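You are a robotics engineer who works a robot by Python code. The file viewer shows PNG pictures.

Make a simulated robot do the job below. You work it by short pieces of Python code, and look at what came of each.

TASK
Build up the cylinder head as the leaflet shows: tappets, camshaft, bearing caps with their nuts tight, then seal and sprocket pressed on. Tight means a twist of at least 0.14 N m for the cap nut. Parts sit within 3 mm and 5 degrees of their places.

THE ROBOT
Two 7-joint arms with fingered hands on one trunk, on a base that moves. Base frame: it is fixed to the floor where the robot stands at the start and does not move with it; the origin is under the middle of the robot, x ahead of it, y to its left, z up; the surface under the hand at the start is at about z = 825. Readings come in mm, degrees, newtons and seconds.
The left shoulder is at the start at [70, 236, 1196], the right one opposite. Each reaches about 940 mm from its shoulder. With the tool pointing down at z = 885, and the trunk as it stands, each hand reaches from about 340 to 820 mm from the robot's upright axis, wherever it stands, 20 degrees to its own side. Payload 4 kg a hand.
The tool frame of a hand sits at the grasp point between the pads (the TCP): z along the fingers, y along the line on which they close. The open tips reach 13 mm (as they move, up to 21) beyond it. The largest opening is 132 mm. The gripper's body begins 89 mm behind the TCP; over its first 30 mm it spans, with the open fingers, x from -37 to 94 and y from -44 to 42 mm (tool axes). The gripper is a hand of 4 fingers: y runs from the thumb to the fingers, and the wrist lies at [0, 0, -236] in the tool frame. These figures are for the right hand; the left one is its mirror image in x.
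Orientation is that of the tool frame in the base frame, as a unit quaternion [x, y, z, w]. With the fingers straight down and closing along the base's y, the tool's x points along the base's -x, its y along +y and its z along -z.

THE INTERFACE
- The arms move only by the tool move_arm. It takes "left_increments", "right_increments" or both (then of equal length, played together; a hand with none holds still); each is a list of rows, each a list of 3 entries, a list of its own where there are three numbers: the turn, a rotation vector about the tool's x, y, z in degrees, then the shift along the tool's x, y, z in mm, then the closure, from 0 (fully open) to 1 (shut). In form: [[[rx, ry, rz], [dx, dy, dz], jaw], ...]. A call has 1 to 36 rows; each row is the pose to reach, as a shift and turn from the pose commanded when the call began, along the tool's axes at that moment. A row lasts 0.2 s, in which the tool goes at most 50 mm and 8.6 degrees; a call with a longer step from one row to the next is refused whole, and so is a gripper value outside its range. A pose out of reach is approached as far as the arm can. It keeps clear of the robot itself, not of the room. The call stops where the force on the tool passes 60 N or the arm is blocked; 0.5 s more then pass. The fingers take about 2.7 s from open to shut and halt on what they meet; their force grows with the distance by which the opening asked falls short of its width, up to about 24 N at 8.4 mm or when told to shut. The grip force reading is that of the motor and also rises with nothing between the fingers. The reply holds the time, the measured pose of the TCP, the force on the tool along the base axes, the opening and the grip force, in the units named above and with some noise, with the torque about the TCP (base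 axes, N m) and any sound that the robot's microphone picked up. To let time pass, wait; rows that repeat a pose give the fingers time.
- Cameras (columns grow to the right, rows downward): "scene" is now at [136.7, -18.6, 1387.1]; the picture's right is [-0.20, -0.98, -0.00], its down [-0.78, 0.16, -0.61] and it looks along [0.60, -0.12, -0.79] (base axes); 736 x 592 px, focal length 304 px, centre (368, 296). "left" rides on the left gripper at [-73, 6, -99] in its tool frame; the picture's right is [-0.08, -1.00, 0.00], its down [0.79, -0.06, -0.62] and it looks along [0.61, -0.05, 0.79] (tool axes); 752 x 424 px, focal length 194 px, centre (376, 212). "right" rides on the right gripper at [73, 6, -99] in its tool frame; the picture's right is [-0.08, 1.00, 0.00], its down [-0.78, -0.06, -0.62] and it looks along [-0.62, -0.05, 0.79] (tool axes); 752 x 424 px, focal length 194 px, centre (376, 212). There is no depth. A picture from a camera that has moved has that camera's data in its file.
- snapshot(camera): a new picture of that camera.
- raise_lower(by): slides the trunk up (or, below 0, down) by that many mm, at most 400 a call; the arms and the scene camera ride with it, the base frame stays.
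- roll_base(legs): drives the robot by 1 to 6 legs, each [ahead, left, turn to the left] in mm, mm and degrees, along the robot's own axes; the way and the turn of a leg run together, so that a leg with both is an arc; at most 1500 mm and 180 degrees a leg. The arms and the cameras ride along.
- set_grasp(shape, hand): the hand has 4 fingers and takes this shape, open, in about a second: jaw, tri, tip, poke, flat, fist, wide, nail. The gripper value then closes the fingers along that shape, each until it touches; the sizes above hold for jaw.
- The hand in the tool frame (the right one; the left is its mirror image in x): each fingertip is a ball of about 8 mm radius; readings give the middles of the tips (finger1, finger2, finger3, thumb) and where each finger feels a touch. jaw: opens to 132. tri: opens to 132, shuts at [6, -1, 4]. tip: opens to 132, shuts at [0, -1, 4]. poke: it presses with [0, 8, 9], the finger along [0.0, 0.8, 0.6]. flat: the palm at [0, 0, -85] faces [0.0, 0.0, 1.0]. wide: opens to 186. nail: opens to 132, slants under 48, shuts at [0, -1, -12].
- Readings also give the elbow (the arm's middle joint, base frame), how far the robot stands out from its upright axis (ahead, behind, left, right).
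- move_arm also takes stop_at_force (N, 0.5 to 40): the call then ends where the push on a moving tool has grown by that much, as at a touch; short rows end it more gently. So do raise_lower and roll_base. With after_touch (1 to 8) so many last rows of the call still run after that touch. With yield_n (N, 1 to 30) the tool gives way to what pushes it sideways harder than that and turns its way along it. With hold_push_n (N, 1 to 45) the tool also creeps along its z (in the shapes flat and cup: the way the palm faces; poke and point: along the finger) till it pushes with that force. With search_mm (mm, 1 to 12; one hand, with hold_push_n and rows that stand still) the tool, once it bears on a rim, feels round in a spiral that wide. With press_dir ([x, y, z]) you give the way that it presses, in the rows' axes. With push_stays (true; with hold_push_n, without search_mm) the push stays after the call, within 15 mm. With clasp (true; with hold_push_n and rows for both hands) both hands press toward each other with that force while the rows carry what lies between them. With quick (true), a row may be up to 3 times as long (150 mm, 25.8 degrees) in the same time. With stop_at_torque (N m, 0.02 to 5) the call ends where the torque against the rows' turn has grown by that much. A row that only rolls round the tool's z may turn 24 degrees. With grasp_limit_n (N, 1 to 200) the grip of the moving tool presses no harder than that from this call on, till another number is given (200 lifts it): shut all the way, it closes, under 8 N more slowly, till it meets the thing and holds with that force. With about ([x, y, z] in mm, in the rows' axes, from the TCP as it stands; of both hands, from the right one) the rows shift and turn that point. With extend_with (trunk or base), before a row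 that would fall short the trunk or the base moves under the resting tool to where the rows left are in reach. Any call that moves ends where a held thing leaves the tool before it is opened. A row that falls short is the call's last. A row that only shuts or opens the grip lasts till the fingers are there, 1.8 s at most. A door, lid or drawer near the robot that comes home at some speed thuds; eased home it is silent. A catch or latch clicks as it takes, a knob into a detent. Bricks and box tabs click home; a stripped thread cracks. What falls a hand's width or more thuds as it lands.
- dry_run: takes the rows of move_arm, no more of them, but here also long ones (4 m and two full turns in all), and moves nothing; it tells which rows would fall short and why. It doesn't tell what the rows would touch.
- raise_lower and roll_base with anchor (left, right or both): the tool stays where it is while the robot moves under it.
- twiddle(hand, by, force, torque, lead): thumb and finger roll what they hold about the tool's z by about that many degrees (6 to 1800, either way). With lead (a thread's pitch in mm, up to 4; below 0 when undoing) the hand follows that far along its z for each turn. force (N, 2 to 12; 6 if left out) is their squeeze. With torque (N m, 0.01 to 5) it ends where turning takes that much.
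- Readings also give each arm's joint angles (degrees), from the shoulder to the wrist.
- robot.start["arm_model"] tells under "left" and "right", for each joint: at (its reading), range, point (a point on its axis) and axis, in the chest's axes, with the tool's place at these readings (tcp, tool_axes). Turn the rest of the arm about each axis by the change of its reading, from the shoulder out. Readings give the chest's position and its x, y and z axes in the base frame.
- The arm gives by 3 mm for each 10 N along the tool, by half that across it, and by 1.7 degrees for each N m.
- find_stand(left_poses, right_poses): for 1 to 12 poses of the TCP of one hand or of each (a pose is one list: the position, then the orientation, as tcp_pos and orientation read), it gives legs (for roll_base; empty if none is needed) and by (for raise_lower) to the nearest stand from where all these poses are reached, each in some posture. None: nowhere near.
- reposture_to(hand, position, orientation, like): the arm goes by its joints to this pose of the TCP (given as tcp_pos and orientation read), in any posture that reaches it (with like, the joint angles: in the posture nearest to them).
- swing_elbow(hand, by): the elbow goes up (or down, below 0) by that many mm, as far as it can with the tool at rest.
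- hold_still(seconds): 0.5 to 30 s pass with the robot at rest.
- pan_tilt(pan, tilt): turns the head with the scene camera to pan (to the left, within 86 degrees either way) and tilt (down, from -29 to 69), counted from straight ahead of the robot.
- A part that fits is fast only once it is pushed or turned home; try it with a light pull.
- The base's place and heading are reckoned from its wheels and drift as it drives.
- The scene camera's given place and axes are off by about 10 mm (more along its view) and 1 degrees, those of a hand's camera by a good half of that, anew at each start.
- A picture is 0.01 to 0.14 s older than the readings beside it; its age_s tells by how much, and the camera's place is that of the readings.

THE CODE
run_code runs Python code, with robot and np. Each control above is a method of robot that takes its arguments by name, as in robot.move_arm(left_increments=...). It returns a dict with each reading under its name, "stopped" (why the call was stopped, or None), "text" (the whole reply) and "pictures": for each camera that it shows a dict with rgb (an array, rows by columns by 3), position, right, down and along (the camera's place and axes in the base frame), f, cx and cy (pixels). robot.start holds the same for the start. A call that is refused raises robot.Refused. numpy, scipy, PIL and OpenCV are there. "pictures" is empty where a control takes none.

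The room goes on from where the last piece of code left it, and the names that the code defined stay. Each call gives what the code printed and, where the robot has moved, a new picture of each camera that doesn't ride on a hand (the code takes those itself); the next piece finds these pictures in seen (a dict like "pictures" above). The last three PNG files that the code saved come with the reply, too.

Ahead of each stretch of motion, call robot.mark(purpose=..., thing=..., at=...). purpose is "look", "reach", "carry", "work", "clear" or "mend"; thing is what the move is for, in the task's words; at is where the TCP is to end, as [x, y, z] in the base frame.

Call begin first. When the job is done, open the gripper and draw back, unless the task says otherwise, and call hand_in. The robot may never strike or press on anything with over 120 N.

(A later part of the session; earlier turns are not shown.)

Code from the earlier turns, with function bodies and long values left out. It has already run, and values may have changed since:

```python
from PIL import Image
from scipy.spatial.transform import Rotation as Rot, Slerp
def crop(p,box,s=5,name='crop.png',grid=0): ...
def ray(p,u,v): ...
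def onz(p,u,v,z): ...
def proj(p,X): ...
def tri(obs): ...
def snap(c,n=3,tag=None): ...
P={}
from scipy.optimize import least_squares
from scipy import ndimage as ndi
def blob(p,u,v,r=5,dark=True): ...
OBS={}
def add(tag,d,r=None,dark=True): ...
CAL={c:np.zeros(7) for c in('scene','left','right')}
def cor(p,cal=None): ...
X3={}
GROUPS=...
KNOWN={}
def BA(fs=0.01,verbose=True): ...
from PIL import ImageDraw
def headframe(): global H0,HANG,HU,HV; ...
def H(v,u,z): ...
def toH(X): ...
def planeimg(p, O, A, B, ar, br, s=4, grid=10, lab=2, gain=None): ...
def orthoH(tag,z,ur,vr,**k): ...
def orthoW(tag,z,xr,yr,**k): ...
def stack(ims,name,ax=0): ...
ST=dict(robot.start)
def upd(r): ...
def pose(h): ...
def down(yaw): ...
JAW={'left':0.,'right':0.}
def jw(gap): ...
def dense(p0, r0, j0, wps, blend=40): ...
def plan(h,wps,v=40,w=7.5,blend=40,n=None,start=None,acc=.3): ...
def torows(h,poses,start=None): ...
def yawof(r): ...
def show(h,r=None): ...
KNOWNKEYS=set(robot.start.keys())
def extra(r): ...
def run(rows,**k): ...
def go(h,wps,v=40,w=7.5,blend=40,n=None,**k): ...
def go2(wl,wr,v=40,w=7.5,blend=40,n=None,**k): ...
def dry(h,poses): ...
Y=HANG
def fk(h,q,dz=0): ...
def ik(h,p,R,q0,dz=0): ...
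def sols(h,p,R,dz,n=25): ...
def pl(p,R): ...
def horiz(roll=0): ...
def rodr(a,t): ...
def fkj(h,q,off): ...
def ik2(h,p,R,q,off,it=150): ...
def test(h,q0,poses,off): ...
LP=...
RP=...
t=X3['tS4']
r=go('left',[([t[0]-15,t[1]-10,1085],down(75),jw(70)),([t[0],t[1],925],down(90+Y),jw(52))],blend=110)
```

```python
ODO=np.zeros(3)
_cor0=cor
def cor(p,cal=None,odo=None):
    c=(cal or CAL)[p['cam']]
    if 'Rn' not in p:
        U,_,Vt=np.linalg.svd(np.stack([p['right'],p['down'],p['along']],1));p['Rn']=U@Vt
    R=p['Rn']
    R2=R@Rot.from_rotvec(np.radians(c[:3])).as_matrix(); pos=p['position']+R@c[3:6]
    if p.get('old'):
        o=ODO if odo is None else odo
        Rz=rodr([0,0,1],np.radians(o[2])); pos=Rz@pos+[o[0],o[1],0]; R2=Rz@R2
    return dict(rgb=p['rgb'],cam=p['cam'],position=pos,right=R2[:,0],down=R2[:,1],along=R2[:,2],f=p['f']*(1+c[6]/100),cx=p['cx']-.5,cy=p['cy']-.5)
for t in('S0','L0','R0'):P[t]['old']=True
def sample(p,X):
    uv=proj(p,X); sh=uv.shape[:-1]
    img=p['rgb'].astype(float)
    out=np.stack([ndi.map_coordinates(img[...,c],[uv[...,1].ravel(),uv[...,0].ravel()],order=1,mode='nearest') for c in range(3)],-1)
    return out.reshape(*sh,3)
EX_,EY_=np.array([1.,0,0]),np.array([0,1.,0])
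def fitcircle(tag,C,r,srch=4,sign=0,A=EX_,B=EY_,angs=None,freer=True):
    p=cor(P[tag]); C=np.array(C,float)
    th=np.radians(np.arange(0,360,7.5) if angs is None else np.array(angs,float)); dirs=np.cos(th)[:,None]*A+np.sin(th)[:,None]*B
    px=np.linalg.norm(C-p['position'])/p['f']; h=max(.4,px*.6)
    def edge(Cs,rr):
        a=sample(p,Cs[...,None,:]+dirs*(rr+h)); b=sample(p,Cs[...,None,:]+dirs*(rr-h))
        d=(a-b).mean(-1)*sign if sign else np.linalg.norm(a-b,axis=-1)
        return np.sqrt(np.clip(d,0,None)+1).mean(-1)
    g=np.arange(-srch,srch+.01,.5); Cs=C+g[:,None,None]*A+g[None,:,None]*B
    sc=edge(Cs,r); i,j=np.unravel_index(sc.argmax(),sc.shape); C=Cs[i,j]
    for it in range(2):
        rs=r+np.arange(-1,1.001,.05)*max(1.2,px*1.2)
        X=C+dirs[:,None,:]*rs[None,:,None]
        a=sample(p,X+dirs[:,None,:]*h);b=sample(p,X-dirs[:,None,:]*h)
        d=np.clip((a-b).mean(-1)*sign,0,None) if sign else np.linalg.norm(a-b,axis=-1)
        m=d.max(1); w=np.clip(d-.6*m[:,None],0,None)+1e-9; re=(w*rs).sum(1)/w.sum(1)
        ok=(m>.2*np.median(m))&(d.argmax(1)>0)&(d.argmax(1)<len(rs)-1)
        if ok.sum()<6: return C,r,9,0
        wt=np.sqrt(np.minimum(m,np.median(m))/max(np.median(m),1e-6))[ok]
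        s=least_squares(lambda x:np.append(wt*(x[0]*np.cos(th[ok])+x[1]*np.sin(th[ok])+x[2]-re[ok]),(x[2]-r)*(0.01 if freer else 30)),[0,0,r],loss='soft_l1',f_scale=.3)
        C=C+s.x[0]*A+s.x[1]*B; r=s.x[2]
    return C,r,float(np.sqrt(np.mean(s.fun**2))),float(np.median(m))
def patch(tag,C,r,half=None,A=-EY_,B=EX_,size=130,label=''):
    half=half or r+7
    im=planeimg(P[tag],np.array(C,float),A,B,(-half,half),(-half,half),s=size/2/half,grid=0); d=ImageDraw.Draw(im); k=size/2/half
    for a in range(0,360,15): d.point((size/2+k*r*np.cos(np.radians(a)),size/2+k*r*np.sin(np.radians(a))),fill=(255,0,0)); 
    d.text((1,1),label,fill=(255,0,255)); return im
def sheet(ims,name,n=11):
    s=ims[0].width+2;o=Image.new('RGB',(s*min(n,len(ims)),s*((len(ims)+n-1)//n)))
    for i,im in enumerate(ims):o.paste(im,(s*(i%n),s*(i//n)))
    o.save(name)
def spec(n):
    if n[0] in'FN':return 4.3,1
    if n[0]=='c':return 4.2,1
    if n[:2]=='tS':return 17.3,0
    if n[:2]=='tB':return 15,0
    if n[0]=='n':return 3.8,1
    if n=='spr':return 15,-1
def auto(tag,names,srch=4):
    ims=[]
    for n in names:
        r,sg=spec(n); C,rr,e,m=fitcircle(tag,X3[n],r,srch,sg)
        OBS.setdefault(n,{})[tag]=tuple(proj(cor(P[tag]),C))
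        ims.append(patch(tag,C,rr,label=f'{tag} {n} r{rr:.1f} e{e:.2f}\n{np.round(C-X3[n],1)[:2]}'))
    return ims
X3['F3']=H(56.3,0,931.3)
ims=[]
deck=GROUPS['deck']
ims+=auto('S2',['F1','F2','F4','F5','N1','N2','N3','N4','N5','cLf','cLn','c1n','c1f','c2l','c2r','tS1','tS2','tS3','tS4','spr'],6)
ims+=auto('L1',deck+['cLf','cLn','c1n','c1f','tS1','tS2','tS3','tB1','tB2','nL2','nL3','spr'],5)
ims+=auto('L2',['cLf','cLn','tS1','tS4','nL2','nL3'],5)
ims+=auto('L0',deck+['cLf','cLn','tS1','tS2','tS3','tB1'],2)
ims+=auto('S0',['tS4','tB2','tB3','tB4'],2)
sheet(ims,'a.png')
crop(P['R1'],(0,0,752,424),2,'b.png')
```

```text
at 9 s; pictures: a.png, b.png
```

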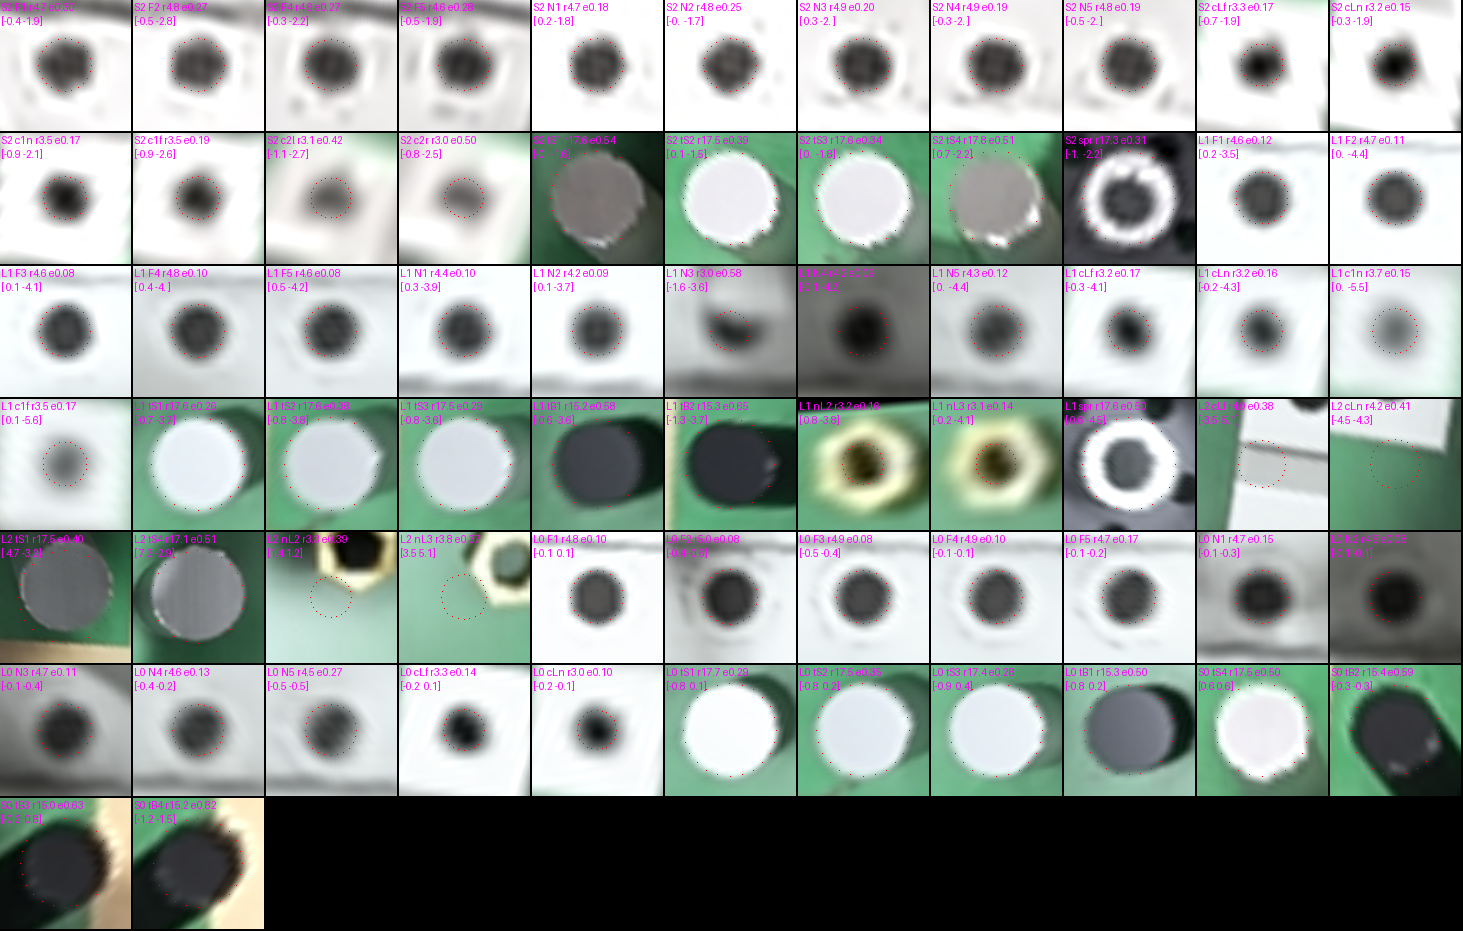

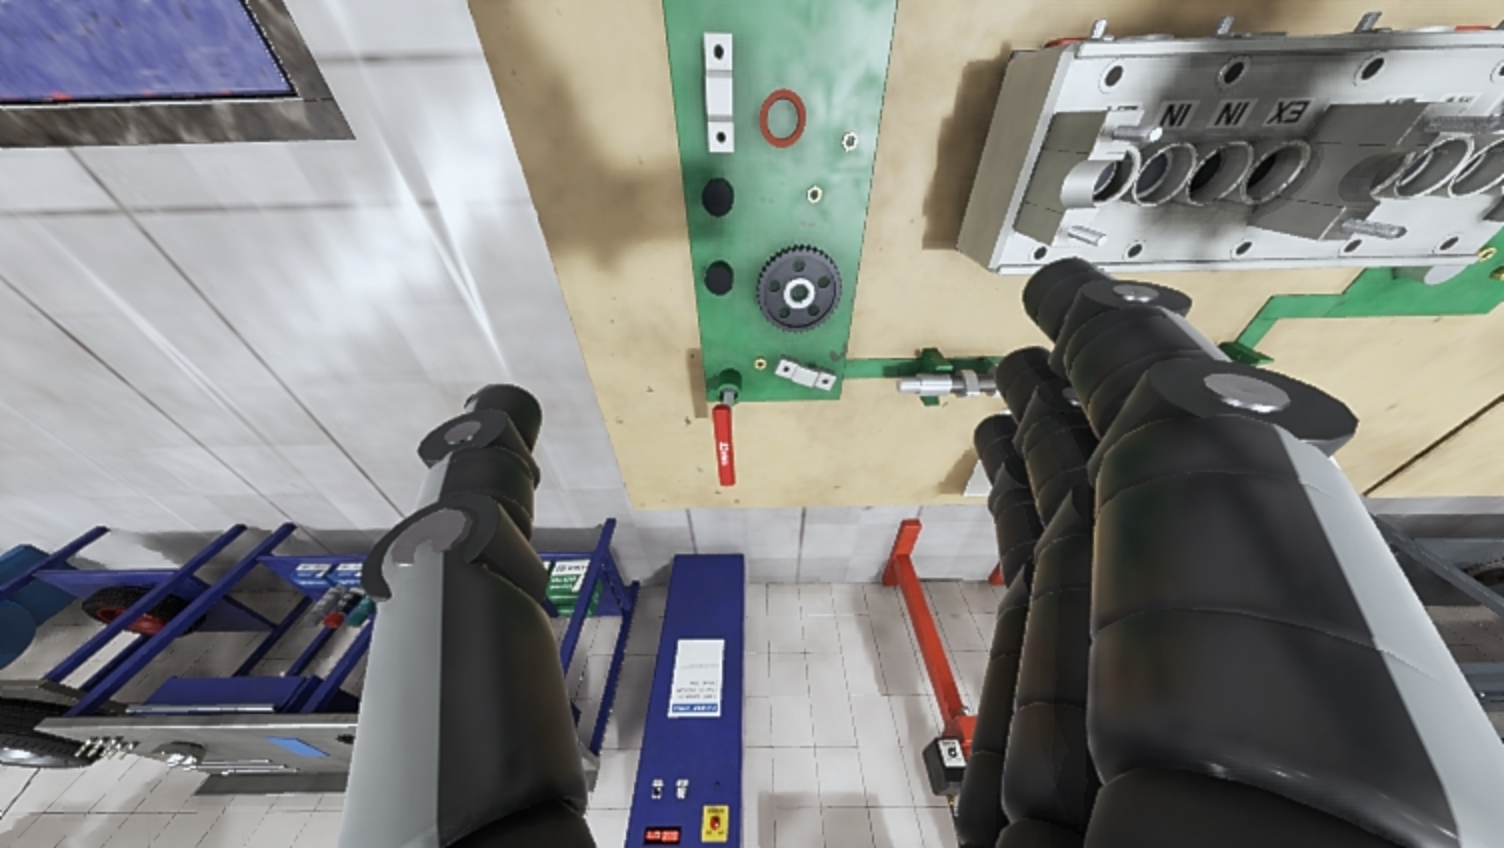

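```python
from scipy.sparse import lil_matrix
OBS['N3'].pop('L1')
DP={}
def cor(p,cal=None,odo=None,dp=None):
    c=(cal or CAL)[p['cam']]
    if 'Rn' not in p:
        U,_,Vt=np.linalg.svd(np.stack([p['right'],p['down'],p['along']],1));p['Rn']=U@Vt
    R=p['Rn']
    d=p.get('dp',np.zeros(6)) if dp is None else dp
    w=np.radians(c[:3]+d[:3]);a=np.linalg.norm(w)+1e-12
    R2=R@rodr(w/a,a); pos=p['position']+R@(c[3:6]+d[3:])
    if p.get('old'):
        o=ODO if odo is None else odo
        Rz=rodr([0,0,1],np.radians(o[2])); pos=Rz@pos+[o[0],o[1],0]; R2=Rz@R2
    return dict(rgb=p['rgb'],cam=p['cam'],position=pos,right=R2[:,0],down=R2[:,1],along=R2[:,2],f=p['f']*(1+c[6]/100),cx=p['cx']-.5,cy=p['cy']-.5)
def BA(fs=0.01,verbose=True,sp=(.08,.4),thr=1.0):
    global ODO
    names=[n for n,o in OBS.items() if len(o)>1]
    cams=['scene','left','right']
    tags=sorted({t for n in names for t in OBS[n]}); nt=len(tags); o=24+6*nt
    x0=np.concatenate([CAL[c] for c in cams]+[ODO]+[P[t].get('dp',np.zeros(6)) for t in tags]+[X3[n] if n in X3 else tri([(cor(P[t]),*uv) for t,uv in OBS[n].items()])[0] for n in names])
    idx={t:[i for i,n in enumerate(names) if t in OBS[n]] for t in tags}
    uvs={t:np.array([OBS[names[i]][t] for i in idx[t]]) for t in tags}
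    gi=[[names.index(n) for n in l if n in names] for l in GROUPS.values()]
    def res(x,det=False):
        cal={c:x[7*i:7*i+7] for i,c in enumerate(cams)}
        X=x[o:].reshape(-1,3); r=[];D={}
        for k,t in enumerate(tags):
            e=proj(cor(P[t],cal,x[21:24],x[24+6*k:30+6*k]),X[idx[t]])-uvs[t]; D[t]=e; r.append(e.ravel()/.3)
        if det: return D
        r.append(cal['scene']/[1,1,1,8,8,12,fs]);r.append(cal['left']/[.6,.6,.6,4,4,7,fs]);r.append(cal['right']/[.6,.6,.6,4,4,7,fs]);r.append(x[21:24]/[3,3,.3])
        r.append((x[24:o].reshape(-1,6)/([sp[0]]*3+[sp[1]]*3)).ravel())
        for g in gi:
            if len(g)>1:z=X[g,2];r.append((z-z.mean())/.3)
        for n,(v,s) in KNOWN.items():
            r.append((X[names.index(n)]-v)/s)
        return np.concatenate(r)
    s=least_squares(res,x0,loss='soft_l1',f_scale=2,max_nfev=25,x_scale='jac')
    for i,c in enumerate(cams): CAL[c]=s.x[7*i:7*i+7]; print(c,np.round(CAL[c],2).tolist())
    ODO=s.x[21:24];print('odo',np.round(ODO,2).tolist(),'cost',round(s.cost,1))
    for k,t in enumerate(tags):P[t]['dp']=s.x[24+6*k:30+6*k]
    for i,n in enumerate(names): X3[n]=s.x[o+3*i:o+3+3*i]
    D=res(s.x,True)
    for t in tags:
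        print(t,'rms',round(float(np.sqrt((D[t]**2).mean())),2),np.round(P[t]['dp'],2).tolist(),[(names[i],np.round(e,1).tolist()) for i,e in zip(idx[t],D[t]) if np.hypot(*e)>thr])
    if verbose:
        for n in names: print(n,X3[n],end='; ')
        print()
    headframe()
GROUPS['tS']=['tS1','tS2','tS3','tS4'];GROUPS['tB']=['tB1','tB2','tB3','tB4']
def spec(n):
    if n[0] in'FN':return 4.7,1
    if n[0]=='c':return 4.0,1
    if n[:2]=='tS':return 17.5,0
    if n[:2]=='tB':return 15.2,0
    if n[0]=='n':return 3.6,1
    if n=='spr':return 17.5,-1
ims=auto('L2',['cLf','cLn','tS1','tS4','nL2','nL3'],13)
ims+=auto('R1',['F1','F2','F3','F4','F5','N3','N4','N5','c1n','c1f','c2l','c2r','nR1','nR2','nR3','spr','tB3','tB4'],5)
ims+=auto('R0',['F1','N2','N3','N4','N5','c1n','c1f','c2l','c2r','nR1','nR2','nR3','spr','tB3','tB4'],3)
ims+=auto('S0',['F1','F2','F4','F5','N1','N2','N3','N4','N5','tS1','tS2','tS3','spr'],2)
sheet(ims,'a.png')
for t,h in(('L2','left'),):
    p,R=pose(h); print(R.inv().apply(P[t]['position']-p), R.inv().apply(P[t]['along']).round(4).tolist())
print(Rot.from_quat(robot.start['left_orientation']).inv().apply(P['L0']['position']-robot.start['left_tcp_pos']))
```

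```text
[ -73.9    6.4 -100.8] [0.6164, -0.05, 0.7858]
[-71.2   5.8 -99.9]
at 9 s; pictures: a.png
```

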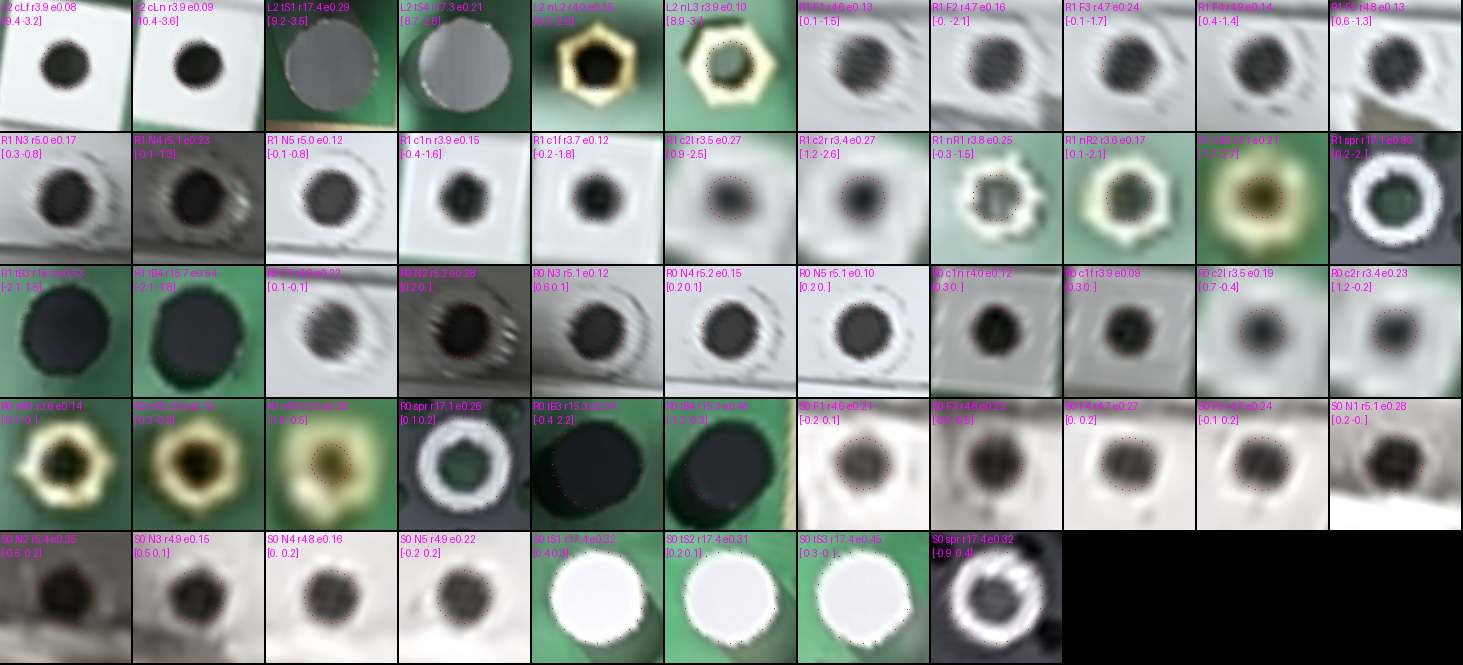

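```python
for c in 'SLR': print(c,P[c+'1']['position']-P[c+'0']['position'],(P[c+'1']['right']-P[c+'0']['right']).round(4).tolist(),(P[c+'1']['along']-P[c+'0']['along']).round(4).tolist())
print(P['S2']['position']-P['S1']['position'],(P['S2']['right']-P['S1']['right']).round(4).tolist(),(P['S2']['along']-P['S1']['along']).round(4).tolist())
BA()
r=robot.snapshot(camera='left'); print(r['text'])
```

```text
S [  19.3 -106.6   59.9] [0.0013, -0.0003, 0.0] [0.0002, 0.0009, 0.0]
L [  20.8 -106.9   59.4] [0.0029, 0.0002, 0.0006] [-0.0015, -0.0023, 0.0012]
R [  20.9 -105.1   60.8] [-0.0011, 0.0001, -0.0011] [-0.0012, -0.0002, -0.001]
[0.5 1.4 0.6] [0.0, 0.0, 0.001] [-0.0003, -0.0008, -0.0001]
scene [0.61, -0.11, 0.32, -12.11, -2.83, -10.84, -0.0]
left [0.1, -0.18, 0.06, 0.6, 0.22, 4.16, -0.0]
right [-0.2, -0.28, 0.4, -4.02, 3.57, 12.85, -0.0]
odo [0.49, -0.73, -0.06] cost 45.5
L0 rms 0.21 [-0.01, 0.08, -0.01, 0.24, -0.1, 0.04] []
L1 rms 0.05 [0.01, -0.07, -0.0, -0.22, 0.1, 0.03] []
L2 rms 0.03 [0.0, -0.01, 0.02, -0.01, 0.01, -0.06] []
R0 rms 0.15 [0.01, 0.0, 0.01, 0.1, 0.05, -0.08] []
R1 rms 0.1 [-0.02, -0.01, -0.0, -0.14, -0.01, 0.11] []
S0 rms 0.22 [-0.03, 0.0, -0.0, -0.1, 0.01, -0.12] []
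S2 rms 0.07 [0.03, -0.01, 0.0, 0.07, -0.01, 0.11] []
F1 [567.8  63.3 929.3]; F2 [562.5 -17.3 929.3]; F4 [ 550.6 -201.2  929.4]; F5 [ 545.5 -281.8  929.4]; N1 [454.1  70.7 929.4]; N2 [448.8  -9.9 929.3]; N3 [ 443.  -101.8  929.4]; N4 [ 437.1 -193.8  929.3]; N5 [ 431.9 -274.4  929.4]; F3 [ 556.6 -109.4  929.3]; mLnl [422.2 379.  826.9]; mLnr [408.8 181.  826.8]; cLf [526.8 269.8 846.4]; cLn [471.6 278.7 846.4]; nL3 [571.3 243.5 838.3]; tS1 [460.5 219.4 853.8]; tS2 [457.4 327.5 853.8]; tS3 [525.3 322.6 853.8]; tB1 [518.  217.6 852.8]; mRnl [ 361.  -397.6  826.8]; mRnr [ 349.  -585.7  826.8]; mRfl [ 757.1 -422.8  826.9]; c1n [ 388.8 -544.8  846.4]; c1f [ 444.5 -550.4  846.4]; c2l [ 713.7 -448.   846.4]; c2r [ 690.4 -498.9  846.4]; nR1 [ 458.1 -431.8  838.3]; nR2 [ 498.4 -464.5  838.2]; nR3 [ 684.3 -531.9  838.2]; spr [ 593.1 -481.5  848.6]; sLF [ 540.7   83.9 1008.3]; sLN [ 483.8   87.5 1008.3]; sMF [ 527.8 -107.1 1008.4]; sMN [ 471.3 -103.4 1008.6]; sRF [ 516.  -299.1 1008.6]; sRN [ 460.3 -294.5 1007.9]; tS4 [623.6 212.1 853.7]; tB2 [589.2 325.9 852.9]; nL2 [618.6 266.8 838.2]; tB3 [ 491.4 -559.6  853. ]; tB4 [ 569.7 -569.3  852.9]; 
H0 [ 500.  -105.4    0. ] ang -3.64
taken
at 9 s; pictures: none, as the robot has not moved
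```

```python
BU=[155.8,116.3,76.8,36.8,-36.8,-76.8,-116.3,-155.8]
ims=[];B={}
for t in('L1','L0','S2','S0','R0','R1'):
    for i,u in enumerate(BU):
        if (t[0]=='R' and i<4) or (t=='L0' and i==4):continue
        r0=17.8 if i in(1,2,5,6) else 15.8
        C,rr,e,m=fitcircle(t,H(0,u,946),r0,2.5,1)
        B.setdefault(i,[]).append((cor(P[t]),*proj(cor(P[t]),C)))
        ims.append(patch(t,C,rr,size=170,label=f'{t} {i} r{rr:.1f} e{e:.2f}\n{toH(C)[:2]}'))
sheet(ims,'a.png',8)
for i in B: X,e=tri(B[i]); print(i,toH(X),np.abs(e).max())
for n in GROUPS['deck']+GROUPS['stud']: print(n,toH(X3[n]),end='; ')
```

```text
0 [ -0.1 156.5 945.8] 0.2
1 [ -0.5 116.6 946.7] 0.3
2 [ -0.6  76.6 946.8] 0.6
3 [ -0.2  37.  945.9] 0.1
4 [ -0.2 -37.4 945.6] 0.3
5 [ -0.2 -77.2 945.7] 0.3
6 [  -0.2 -117.1  945.7] 0.4
7 [  -0.3 -157.1  945.6] 0.3
F1 [ 56.9 172.7 929.3]; F2 [ 56.8  91.9 929.3]; F3 [ 56.7  -0.3 929.3]; F4 [ 56.6 -92.4 929.4]; F5 [  56.6 -173.1  929.4]; N1 [-57.  172.8 929.4]; N2 [-57.1  92.1 929.3]; N3 [-57.1   0.  929.4]; N4 [-57.2 -92.2 929.3]; N5 [ -57.2 -173.   929.4]; sLF [  28.6  191.5 1008.3]; sLN [ -28.4  191.5 1008.3]; sMF [  27.9    0.1 1008.4]; sMN [ -28.8    0.3 1008.6]; sRF [  28.3 -192.2 1008.6]; sRN [ -27.6 -191.2 1007.9];
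at 9 s; pictures: a.png
```

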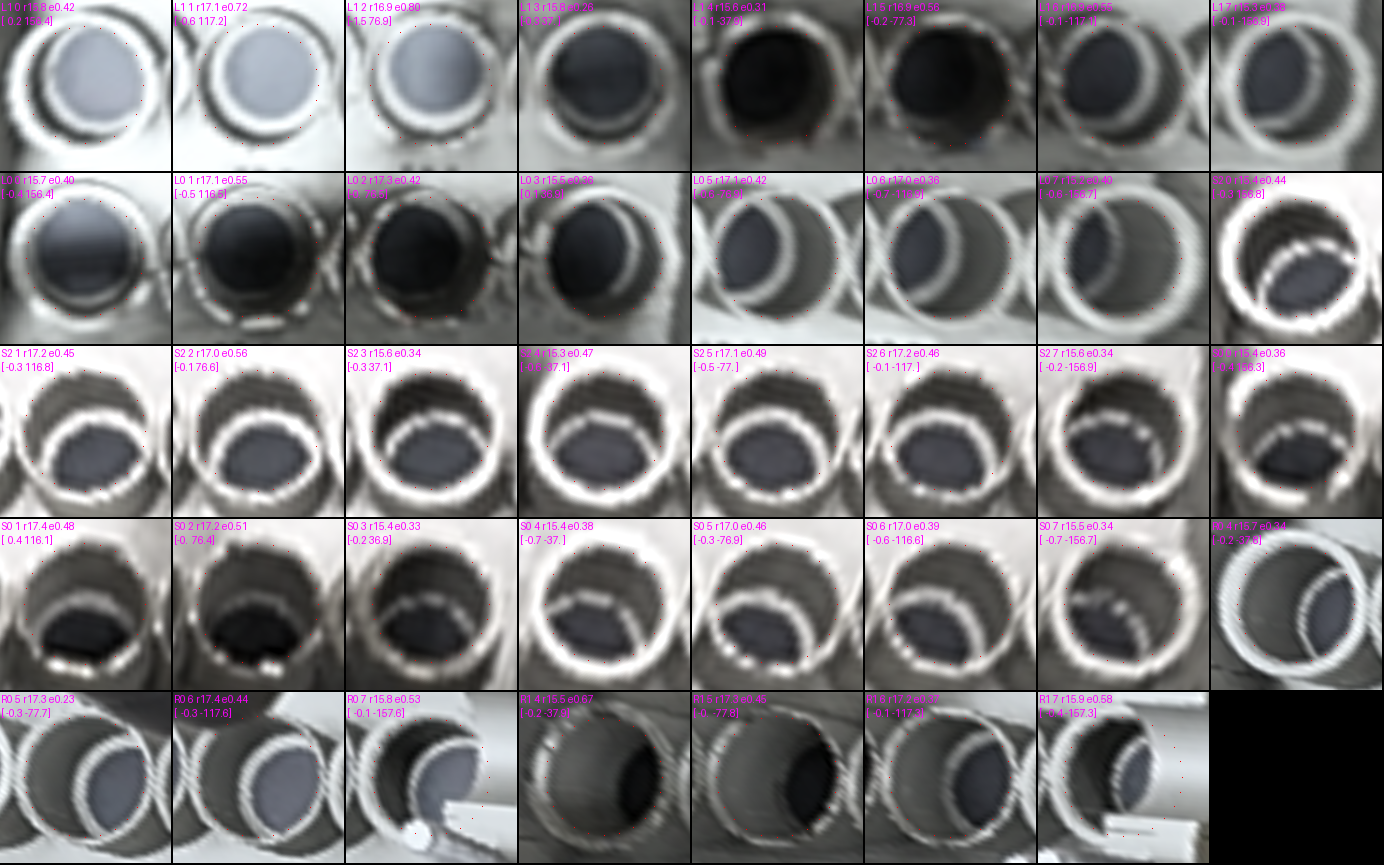

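```python
BU=[157,117,77,37,-37,-77,-117,-157]; Y=HANG
def meas(h): return np.array(ST[h+'_tcp_pos'],float),Rot.from_quat(ST[h+'_orientation'])
EST={h:meas(h) for h in('left','right')}
def pose(h): return EST[h]
def blendin(h,pred,g):
    m=meas(h)
    if np.linalg.norm(m[0]-pred[0])>4 or np.degrees((pred[1].inv()*m[1]).magnitude())>2: g=1
    EST[h]=(pred[0]+g*(m[0]-pred[0]),pred[1]*Rot.from_rotvec(g*(pred[1].inv()*m[1]).as_rotvec()))
def other(r,moved=()):
    upd(r)
    for h in EST: blendin(h,EST[h],1 if h in moved else .3)
    extra(r); return r
def extra(r):
    for l in r['text'].split('\n'):
        k=l.split(':')[0]
        if k not in KNOWNKEYS and 'joints allow' not in k: print('   >',l)
    if r['stopped']: print('   STOPPED',r['stopped'])
def show(h,r=None):
    p,R=pose(h); z=R.apply([0,0,1])
    print(f"[{h}] t={ST['time']} pos {p} (meas {meas(h)[0]-p}) H {toH(p)} yaw {yawof(R):.1f} z {np.round(z,3).tolist()} F {ST[h+'_contact_force']} T {ST[h+'_ft_torque']} gap {ST[h+'_finger_gap']} grip {ST[h+'_grip_force']} q {np.round(ST[h+'_joint angles']).astype(int).tolist()}")
def run(rows,**k):
    r=upd(robot.move_arm(**{h+'_increments':v for h,v in rows.items()},**k))
    soft=bool(r['stopped']) or any(a in k for a in('hold_push_n','yield_n','search_mm','about','stop_at_torque'))
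    for h in EST:
        if h in rows:
            v=rows[h]; p0,r0=EST[h]
            blendin(h,(p0+r0.apply(v[-1][1]),r0*Rot.from_rotvec(np.radians(v[-1][0]))),1 if soft else .5)
            JAW[h]=v[-1][2]; show(h)
        else: blendin(h,EST[h],.3)
    extra(r); return r
def shape(h,s):
    other(robot.set_grasp(shape=s,hand=h)); JAW[h]=0.
Z3=[0,0,0]
def grip(h,j,n=1,**k): return run({h:[[Z3,Z3,j]]*n},**k)
def mark(purpose,thing,at): robot.mark(purpose=purpose,thing=thing,at=[round(float(a),1) for a in at])
t=X3['tS4']
mark('reach','bright (IN) tappet',[t[0],t[1],852.5])
shape('left','tip'); print(ST['left_fingertips'])
go('left',[([t[0],t[1],885],down(90+Y),jw(52)),([t[0],t[1],852.5],None,jw(48))],v=25)
print(ST['left_fingertips'])
snap('left',2,'L3');crop(P['L3'],(226,62,526,300),4,'b.png')
```

```text
[[-22.8, 96.7, -8.0], [-0.1, 72.5, 6.2], [23.4, 100.9, -11.2], [-0.3, -72.1, 5.1]]
[left] t=12.3 pos [623.8 212.3 851.8] (meas [ 0.3  0.1 -0.7]) H [103.4 324.9 851.8] yaw 86.4 z [-0.001, -0.002, -1.0] F [0.2, -0.8, 0.1] T [0.02, 0.02, -0.03] gap 41.7 grip 0.0 q [99, 37, -126, 77, -62, 14, -52]
[[-22.9, 98.9, -10.7], [0.4, 23.5, 3.3], [23.8, 97.4, -7.5], [0.0, -31.0, 2.9]]
at 13 s; pictures: scene, b.png
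```

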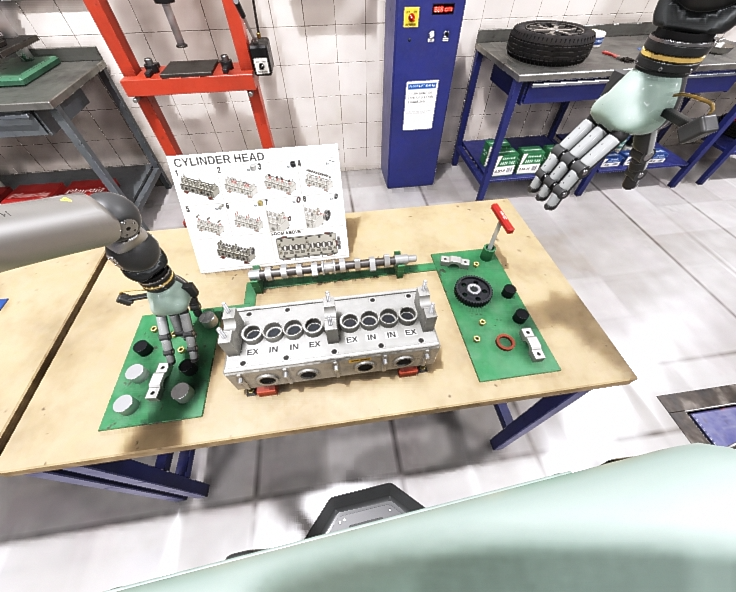

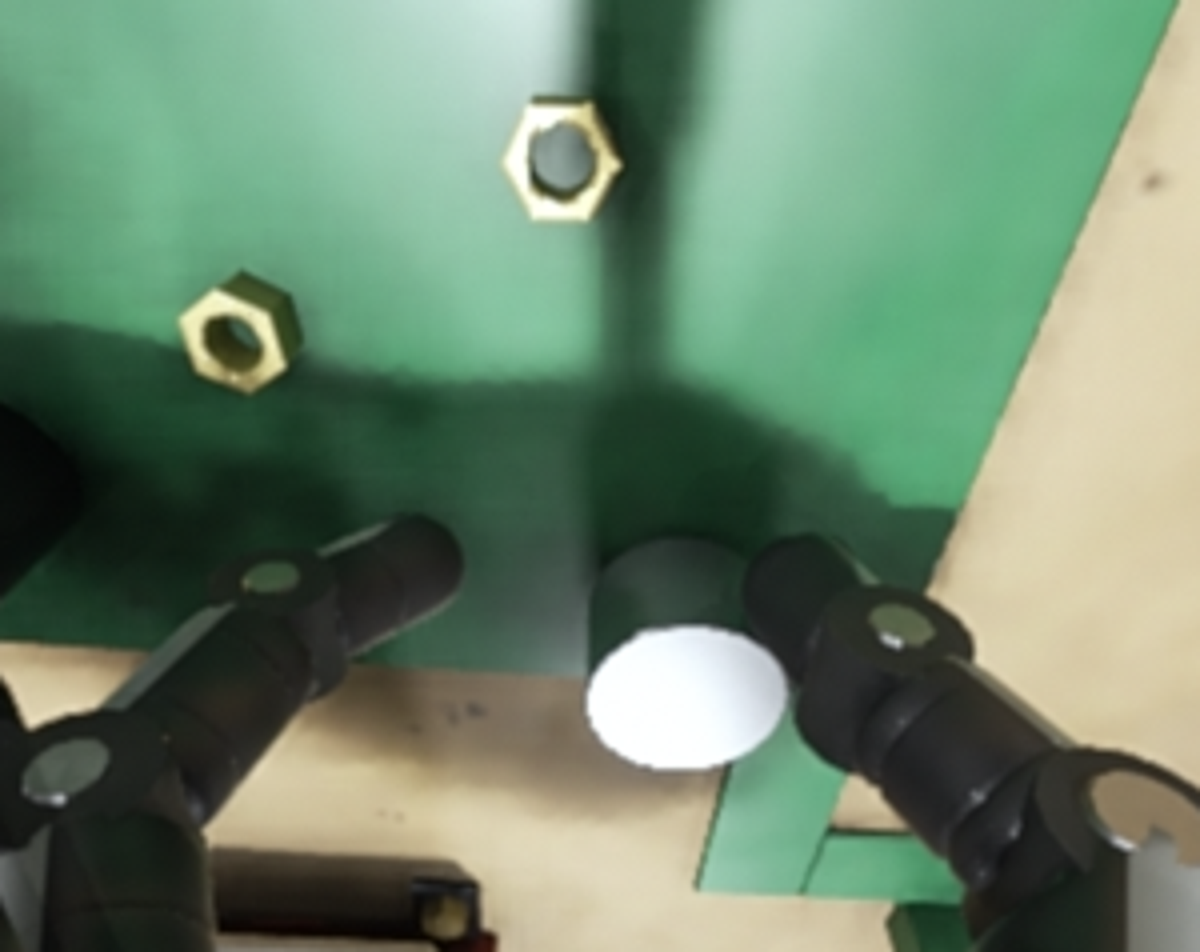

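```python
snap('scene',3,'S3')
c=onz(cor(P['L3']),226+687/4-.5,62+697/4-.5,853.8);print(c)
C,rr,e,m=fitcircle('L3',c,17.5,3);print(C,rr,e, C-X3['tS4'])
ims=[patch('L3',C,rr,half=45,size=450),patch('S3',C,rr,half=45,size=450)]
ims+=[patch('L3',X3['nL2'],4,half=15,size=450)]
sheet(ims,'a.png')
print(fitcircle('L3',X3['nL2'],4,3,1)[0]-X3['nL2'],fitcircle('L3',X3['nL3'],4,3,1)[0]-X3['nL3'])
crop(P['S3'],(150,270,250,370),9,'b.png')
print(ST['text'])
```

```text
[639.5 187.5 853.8]
[639.5 185.9 853.8] 17.279291141908846 0.18073467647118785 [ 15.9 -26.2   0.1]
[ 0.3 -1.3  0. ] [ 0.2 -1.5  0. ]
time: 12.3
left_tcp_pos: [624.1, 212.4, 851.1]
left_orientation: [-0.685, 0.728, -0.001, -0.002]
left_contact_force: [0.2, -0.8, 0.1]
left_ft_torque: [0.02, 0.02, -0.03]
left_finger_gap: 41.7
left_grip_force: 0.0
left_shape: tip
left_fingertips: [[-22.9, 98.9, -10.7], [0.4, 23.5, 3.3], [23.8, 97.4, -7.5], [0.0, -31.0, 2.9]]
left_joint angles: [99.2, 36.6, -125.6, 76.8, -61.9, 13.8, -52.3]
left_elbow: [385.6, 316.0, 1286.4]
right_tcp_pos: [495.9, -523.6, 1192.3]
right_orientation: [-0.001, 1.0, 0.001, -0.001]
right_contact_force: [-0.7, 0.0, 0.5]
right_ft_torque: [0.01, 0.0, 0.01]
right_finger_gap: 131.8
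right_grip_force: 0.1
right_shape: jaw
right_fingertips: [[23.0, 73.4, 5.5], [0.4, 73.8, 5.1], [-22.9, 73.7, 4.9], [0.7, -74.3, 3.2]]
right_joint angles: [-15.4, 140.8, 17.9, 99.8, -73.7, 46.5, 32.4]
right_elbow: [192.9, -551.7, 1514.2]
left joints allow a turn about the tool's z of: [130.0, -230.0]
trunk travel left (down, up): [-735.0, 205.0]
robot x, y, heading: [20.3, -105.9, 0.1]
stands out: [677.0, 288.0, 506.0, 529.0]
chest position: [23.8, -107.4, 1258.1]
chest axes: [[1.0, 0.0014, -0.0036], [-0.0014, 1.0, 0.0002], [0.0036, -0.0002, 1.0]]
head pan, tilt: [-11.6, 52.2]
at 13 s; pictures: a.png, b.png
```

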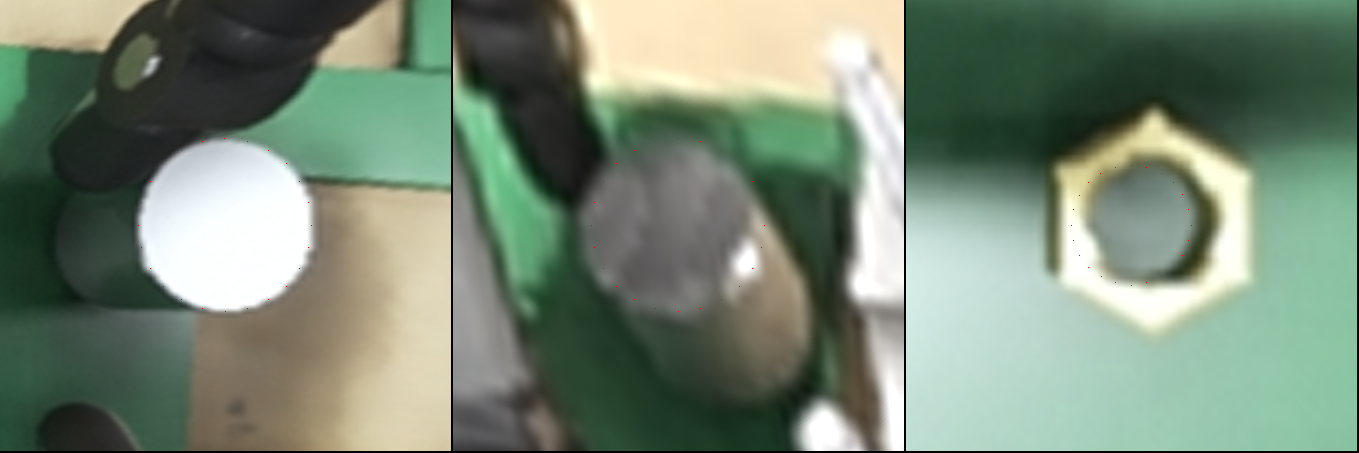

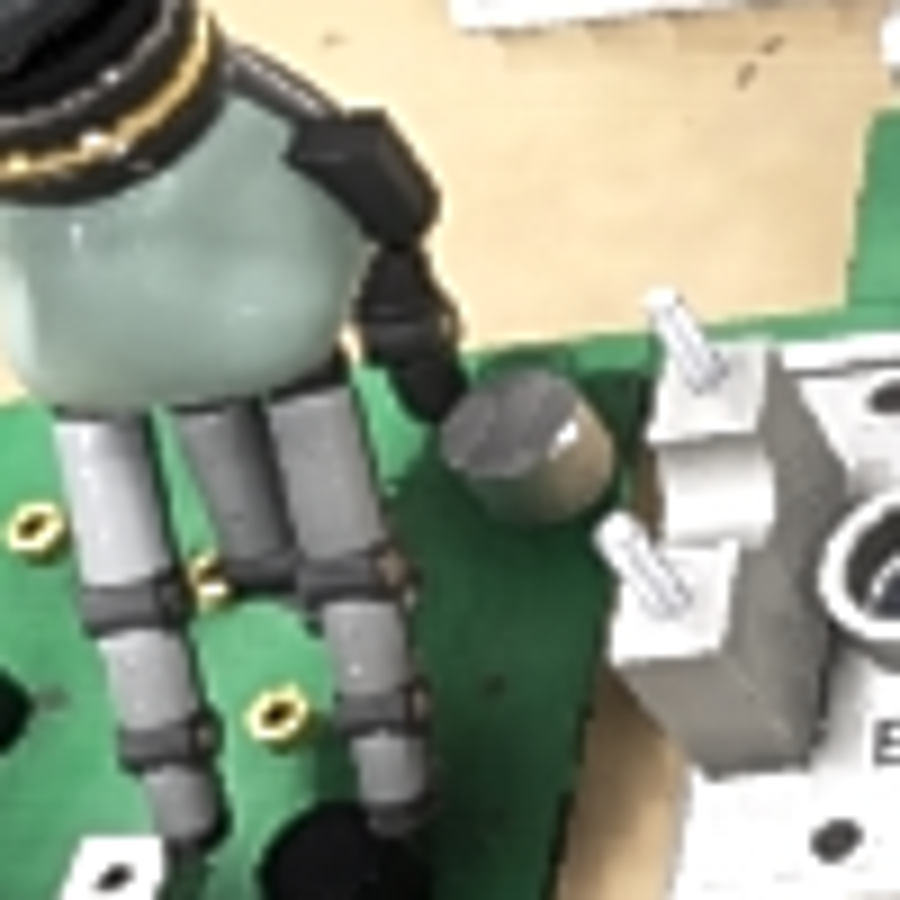

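```python
for n in('nL2','nL3'): OBS[n]['L3']=tuple(proj(cor(P['L3']),fitcircle('L3',X3[n],4,3,1)[0]))
t=np.array([639.3,187.2,853.8]);p=pose('left')[0]
mark('mend','bright (IN) tappet',[t[0],t[1],885])
go('left',[([p[0],p[1],885],down(90+Y),jw(62)),([t[0],t[1],885],None,jw(62))],v=20,blend=12)
print(ST['left_fingertips'])
snap('left',2,'L4');crop(P['L4'],(226,62,526,300),4,'b.png')
C,rr,e,m=fitcircle('L4',t,17.5,3);print(C,rr,e)
```

```text
[left] t=13.8 pos [639.5 186.6 885.1] (meas [ 0.1 -0.6  0.1]) H [120.6 300.3 885.1] yaw 86.4 z [-0.001, -0.002, -1.0] F [-0.7, 0.1, 0.9] T [0.01, -0.05, 0.0] gap 60.8 grip 0.0 q [102, 33, -124, 75, -66, 16, -51]
[[-23.2, 102.0, -11.7], [-0.3, 38.6, 5.1], [23.4, 98.9, -9.5], [-0.1, -39.9, 4.1]]
[640.3 187.9 853.8] 17.52083569611349 0.18229688035737987
at 14 s; pictures: scene, b.png
```

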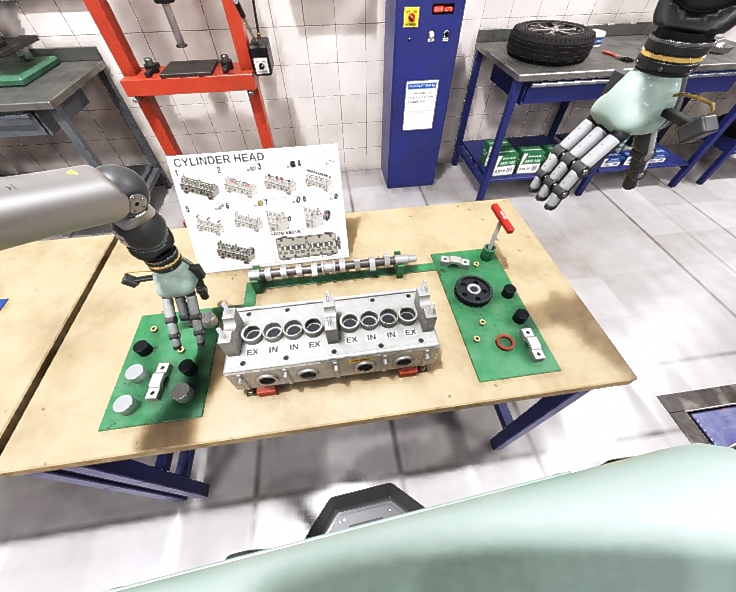

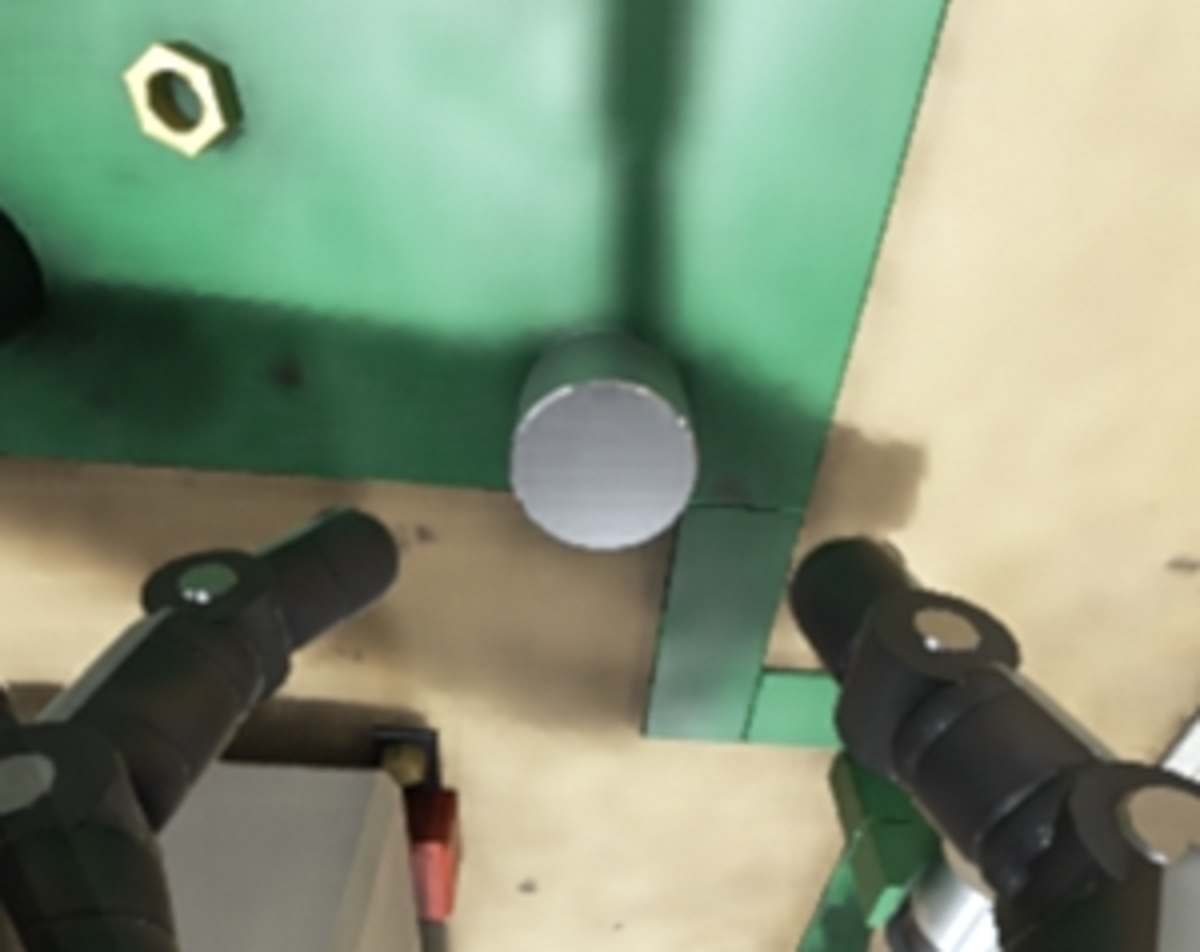

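```python
t=np.array([640.1,187.6,852.5])
mark('reach','bright (IN) tappet',t)
go('left',[(t+[-.6,0,0],down(90+Y),None)],v=15)
print(ST['left_fingertips'])
snap('left',1,'L5');C,rr,e,m=fitcircle('L5',[t[0],t[1],853.8],17.5,3);print(C,rr,e)
assert np.linalg.norm((C-t)[:2])<3
grip('left',1.0,grasp_limit_n=10)
print(ST['text'][:700])
snap('left',2,'L6');crop(P['L6'],(276,132,476,280),6,'b.png')
C,rr,e,m=fitcircle('L6',[t[0],t[1],853.8],17.5,3);print(C,rr,e)
```

```text
[left] t=15.0 pos [639.5 187.6 853.1] (meas [-0.1  0.1  0.6]) H [120.6 301.4 853.1] yaw 86.4 z [-0.001, -0.002, -1.0] F [-0.6, 0.0, -0.3] T [-0.02, 0.01, -0.01] gap 60.9 grip 0.1 q [98, 33, -124, 73, -63, 15, -52]
[[-23.2, 102.0, -11.7], [-0.3, 38.6, 5.1], [23.4, 98.9, -9.5], [-0.1, -39.9, 4.1]]
[640.5 187.6 853.8] 17.32543627928918 0.22758490935944609
[left] t=16.7 pos [639.4 187.6 853.4] (meas [-0.  -0.   0.3]) H [120.6 301.3 853.4] yaw 86.5 z [-0.001, -0.003, -1.0] F [-0.6, 0.1, -0.7] T [-0.01, 0.02, 0.02] gap 29.8 grip 9.7 q [98, 33, -124, 73, -63, 15, -51]
   > left_mean force: [0.22, 0.12, 0.07]
   > left_touch: [-, [-0.7, 18.2, 5.2], -, [-1.1, -16.7, 4.4]]
   > right_mean force: [0.0, 0.0, -0.05]
time: 16.7
left_tcp_pos: [639.4, 187.6, 853.7]
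left_orientation: [-0.685, 0.728, -0.001, -0.002]
left_contact_force: [-0.6, 0.1, -0.7]
left_mean force: [0.22, 0.12, 0.07]
left_ft_torque: [-0.01, 0.02, 0.02]
left_finger_gap: 29.8
left_grip_force: 9.7
left_shape: tip
left_fingertips: [[-22.3, 98.1, -8.9], [0.4, 22.7, 4.9], [22.3, 96.3, -6.6], [-0.1, -24.1, 3.8]]
left_touch: [-, [-0.7, 18.2, 5.2], -, [-1.1, -16.7, 4.4]]
left_joint angles: [97.9, 32.6, -124.1, 73.2, -62.8, 14.7, -51.4]
left_elbow: [396.0, 293.7, 1283.3]
right_tcp_pos: [496.0, -523.7, 1192.2]
right_orientation: [-0.001, 1.0, 0.001, -0.001]
right_contact_force: [0.5, -0.4, -0.4]
right_mean force: [0.0, 0.0, -0.05]
right_ft_torque:
[639.6 187.9 853.8] 17.301935656547823 0.35986352830267837
at 17 s; pictures: scene, b.png
```

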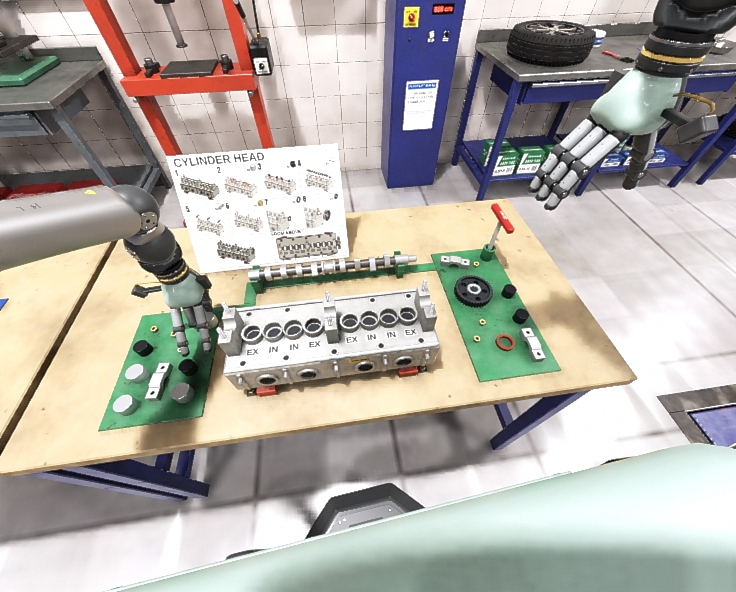

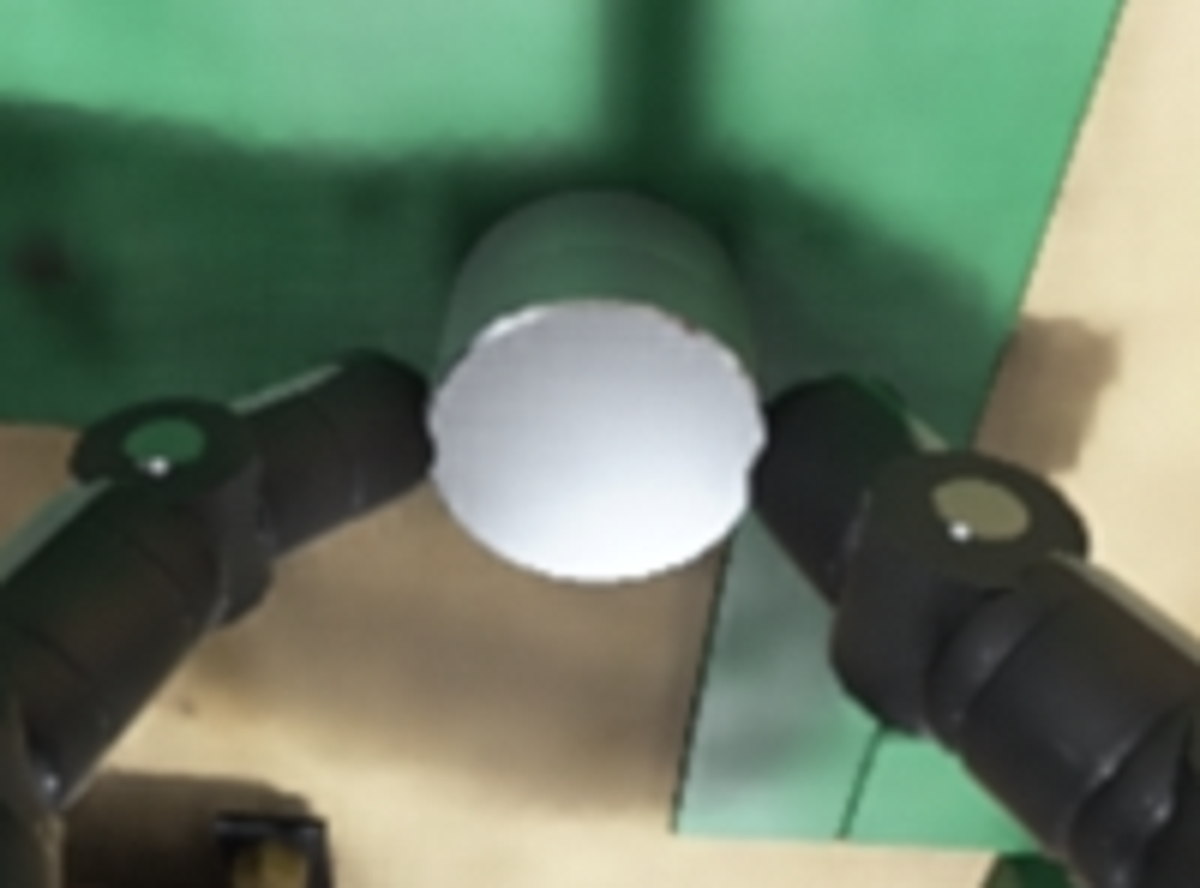

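```python
H0=H0-0.2*HV
p=pose('left')[0]
mark('carry','bright (IN) tappet',H(0,117,956))
go('left',[([p[0],p[1],1050],None,None),(H(0,117,1050),None,None),(H(0,117,982),down(90+Y),None)],blend=[75,45])
print(ST['left_fingertips'],ST.get('left_touch'))
snap('left',2,'L7');crop(P['L7'],(126,0,626,330),3,'b.png')
```

```text
[left] t=20.2 pos [506.7  11.3 981.4] (meas [-0.5 -0.1 -0.6]) H [ -0.5 116.9 981.4] yaw 86.2 z [0.0, 0.001, -1.0] F [0.4, 0.5, -0.1] T [-0.01, 0.01, -0.01] gap 29.0 grip 10.3 q [118, 26, -119, 111, -66, 17, -11]
   > left_touch: [-, [-0.8, 17.6, 4.3], -, [-1.4, -17.1, 3.5]]
[[-23.3, 86.9, 0.2], [0.4, 22.7, 4.9], [23.6, 81.3, 3.2], [-0.1, -24.1, 3.8]] [None, [-0.8, 17.6, 4.3], None, [-1.4, -17.1, 3.5]]
at 20 s; pictures: scene, b.png
```

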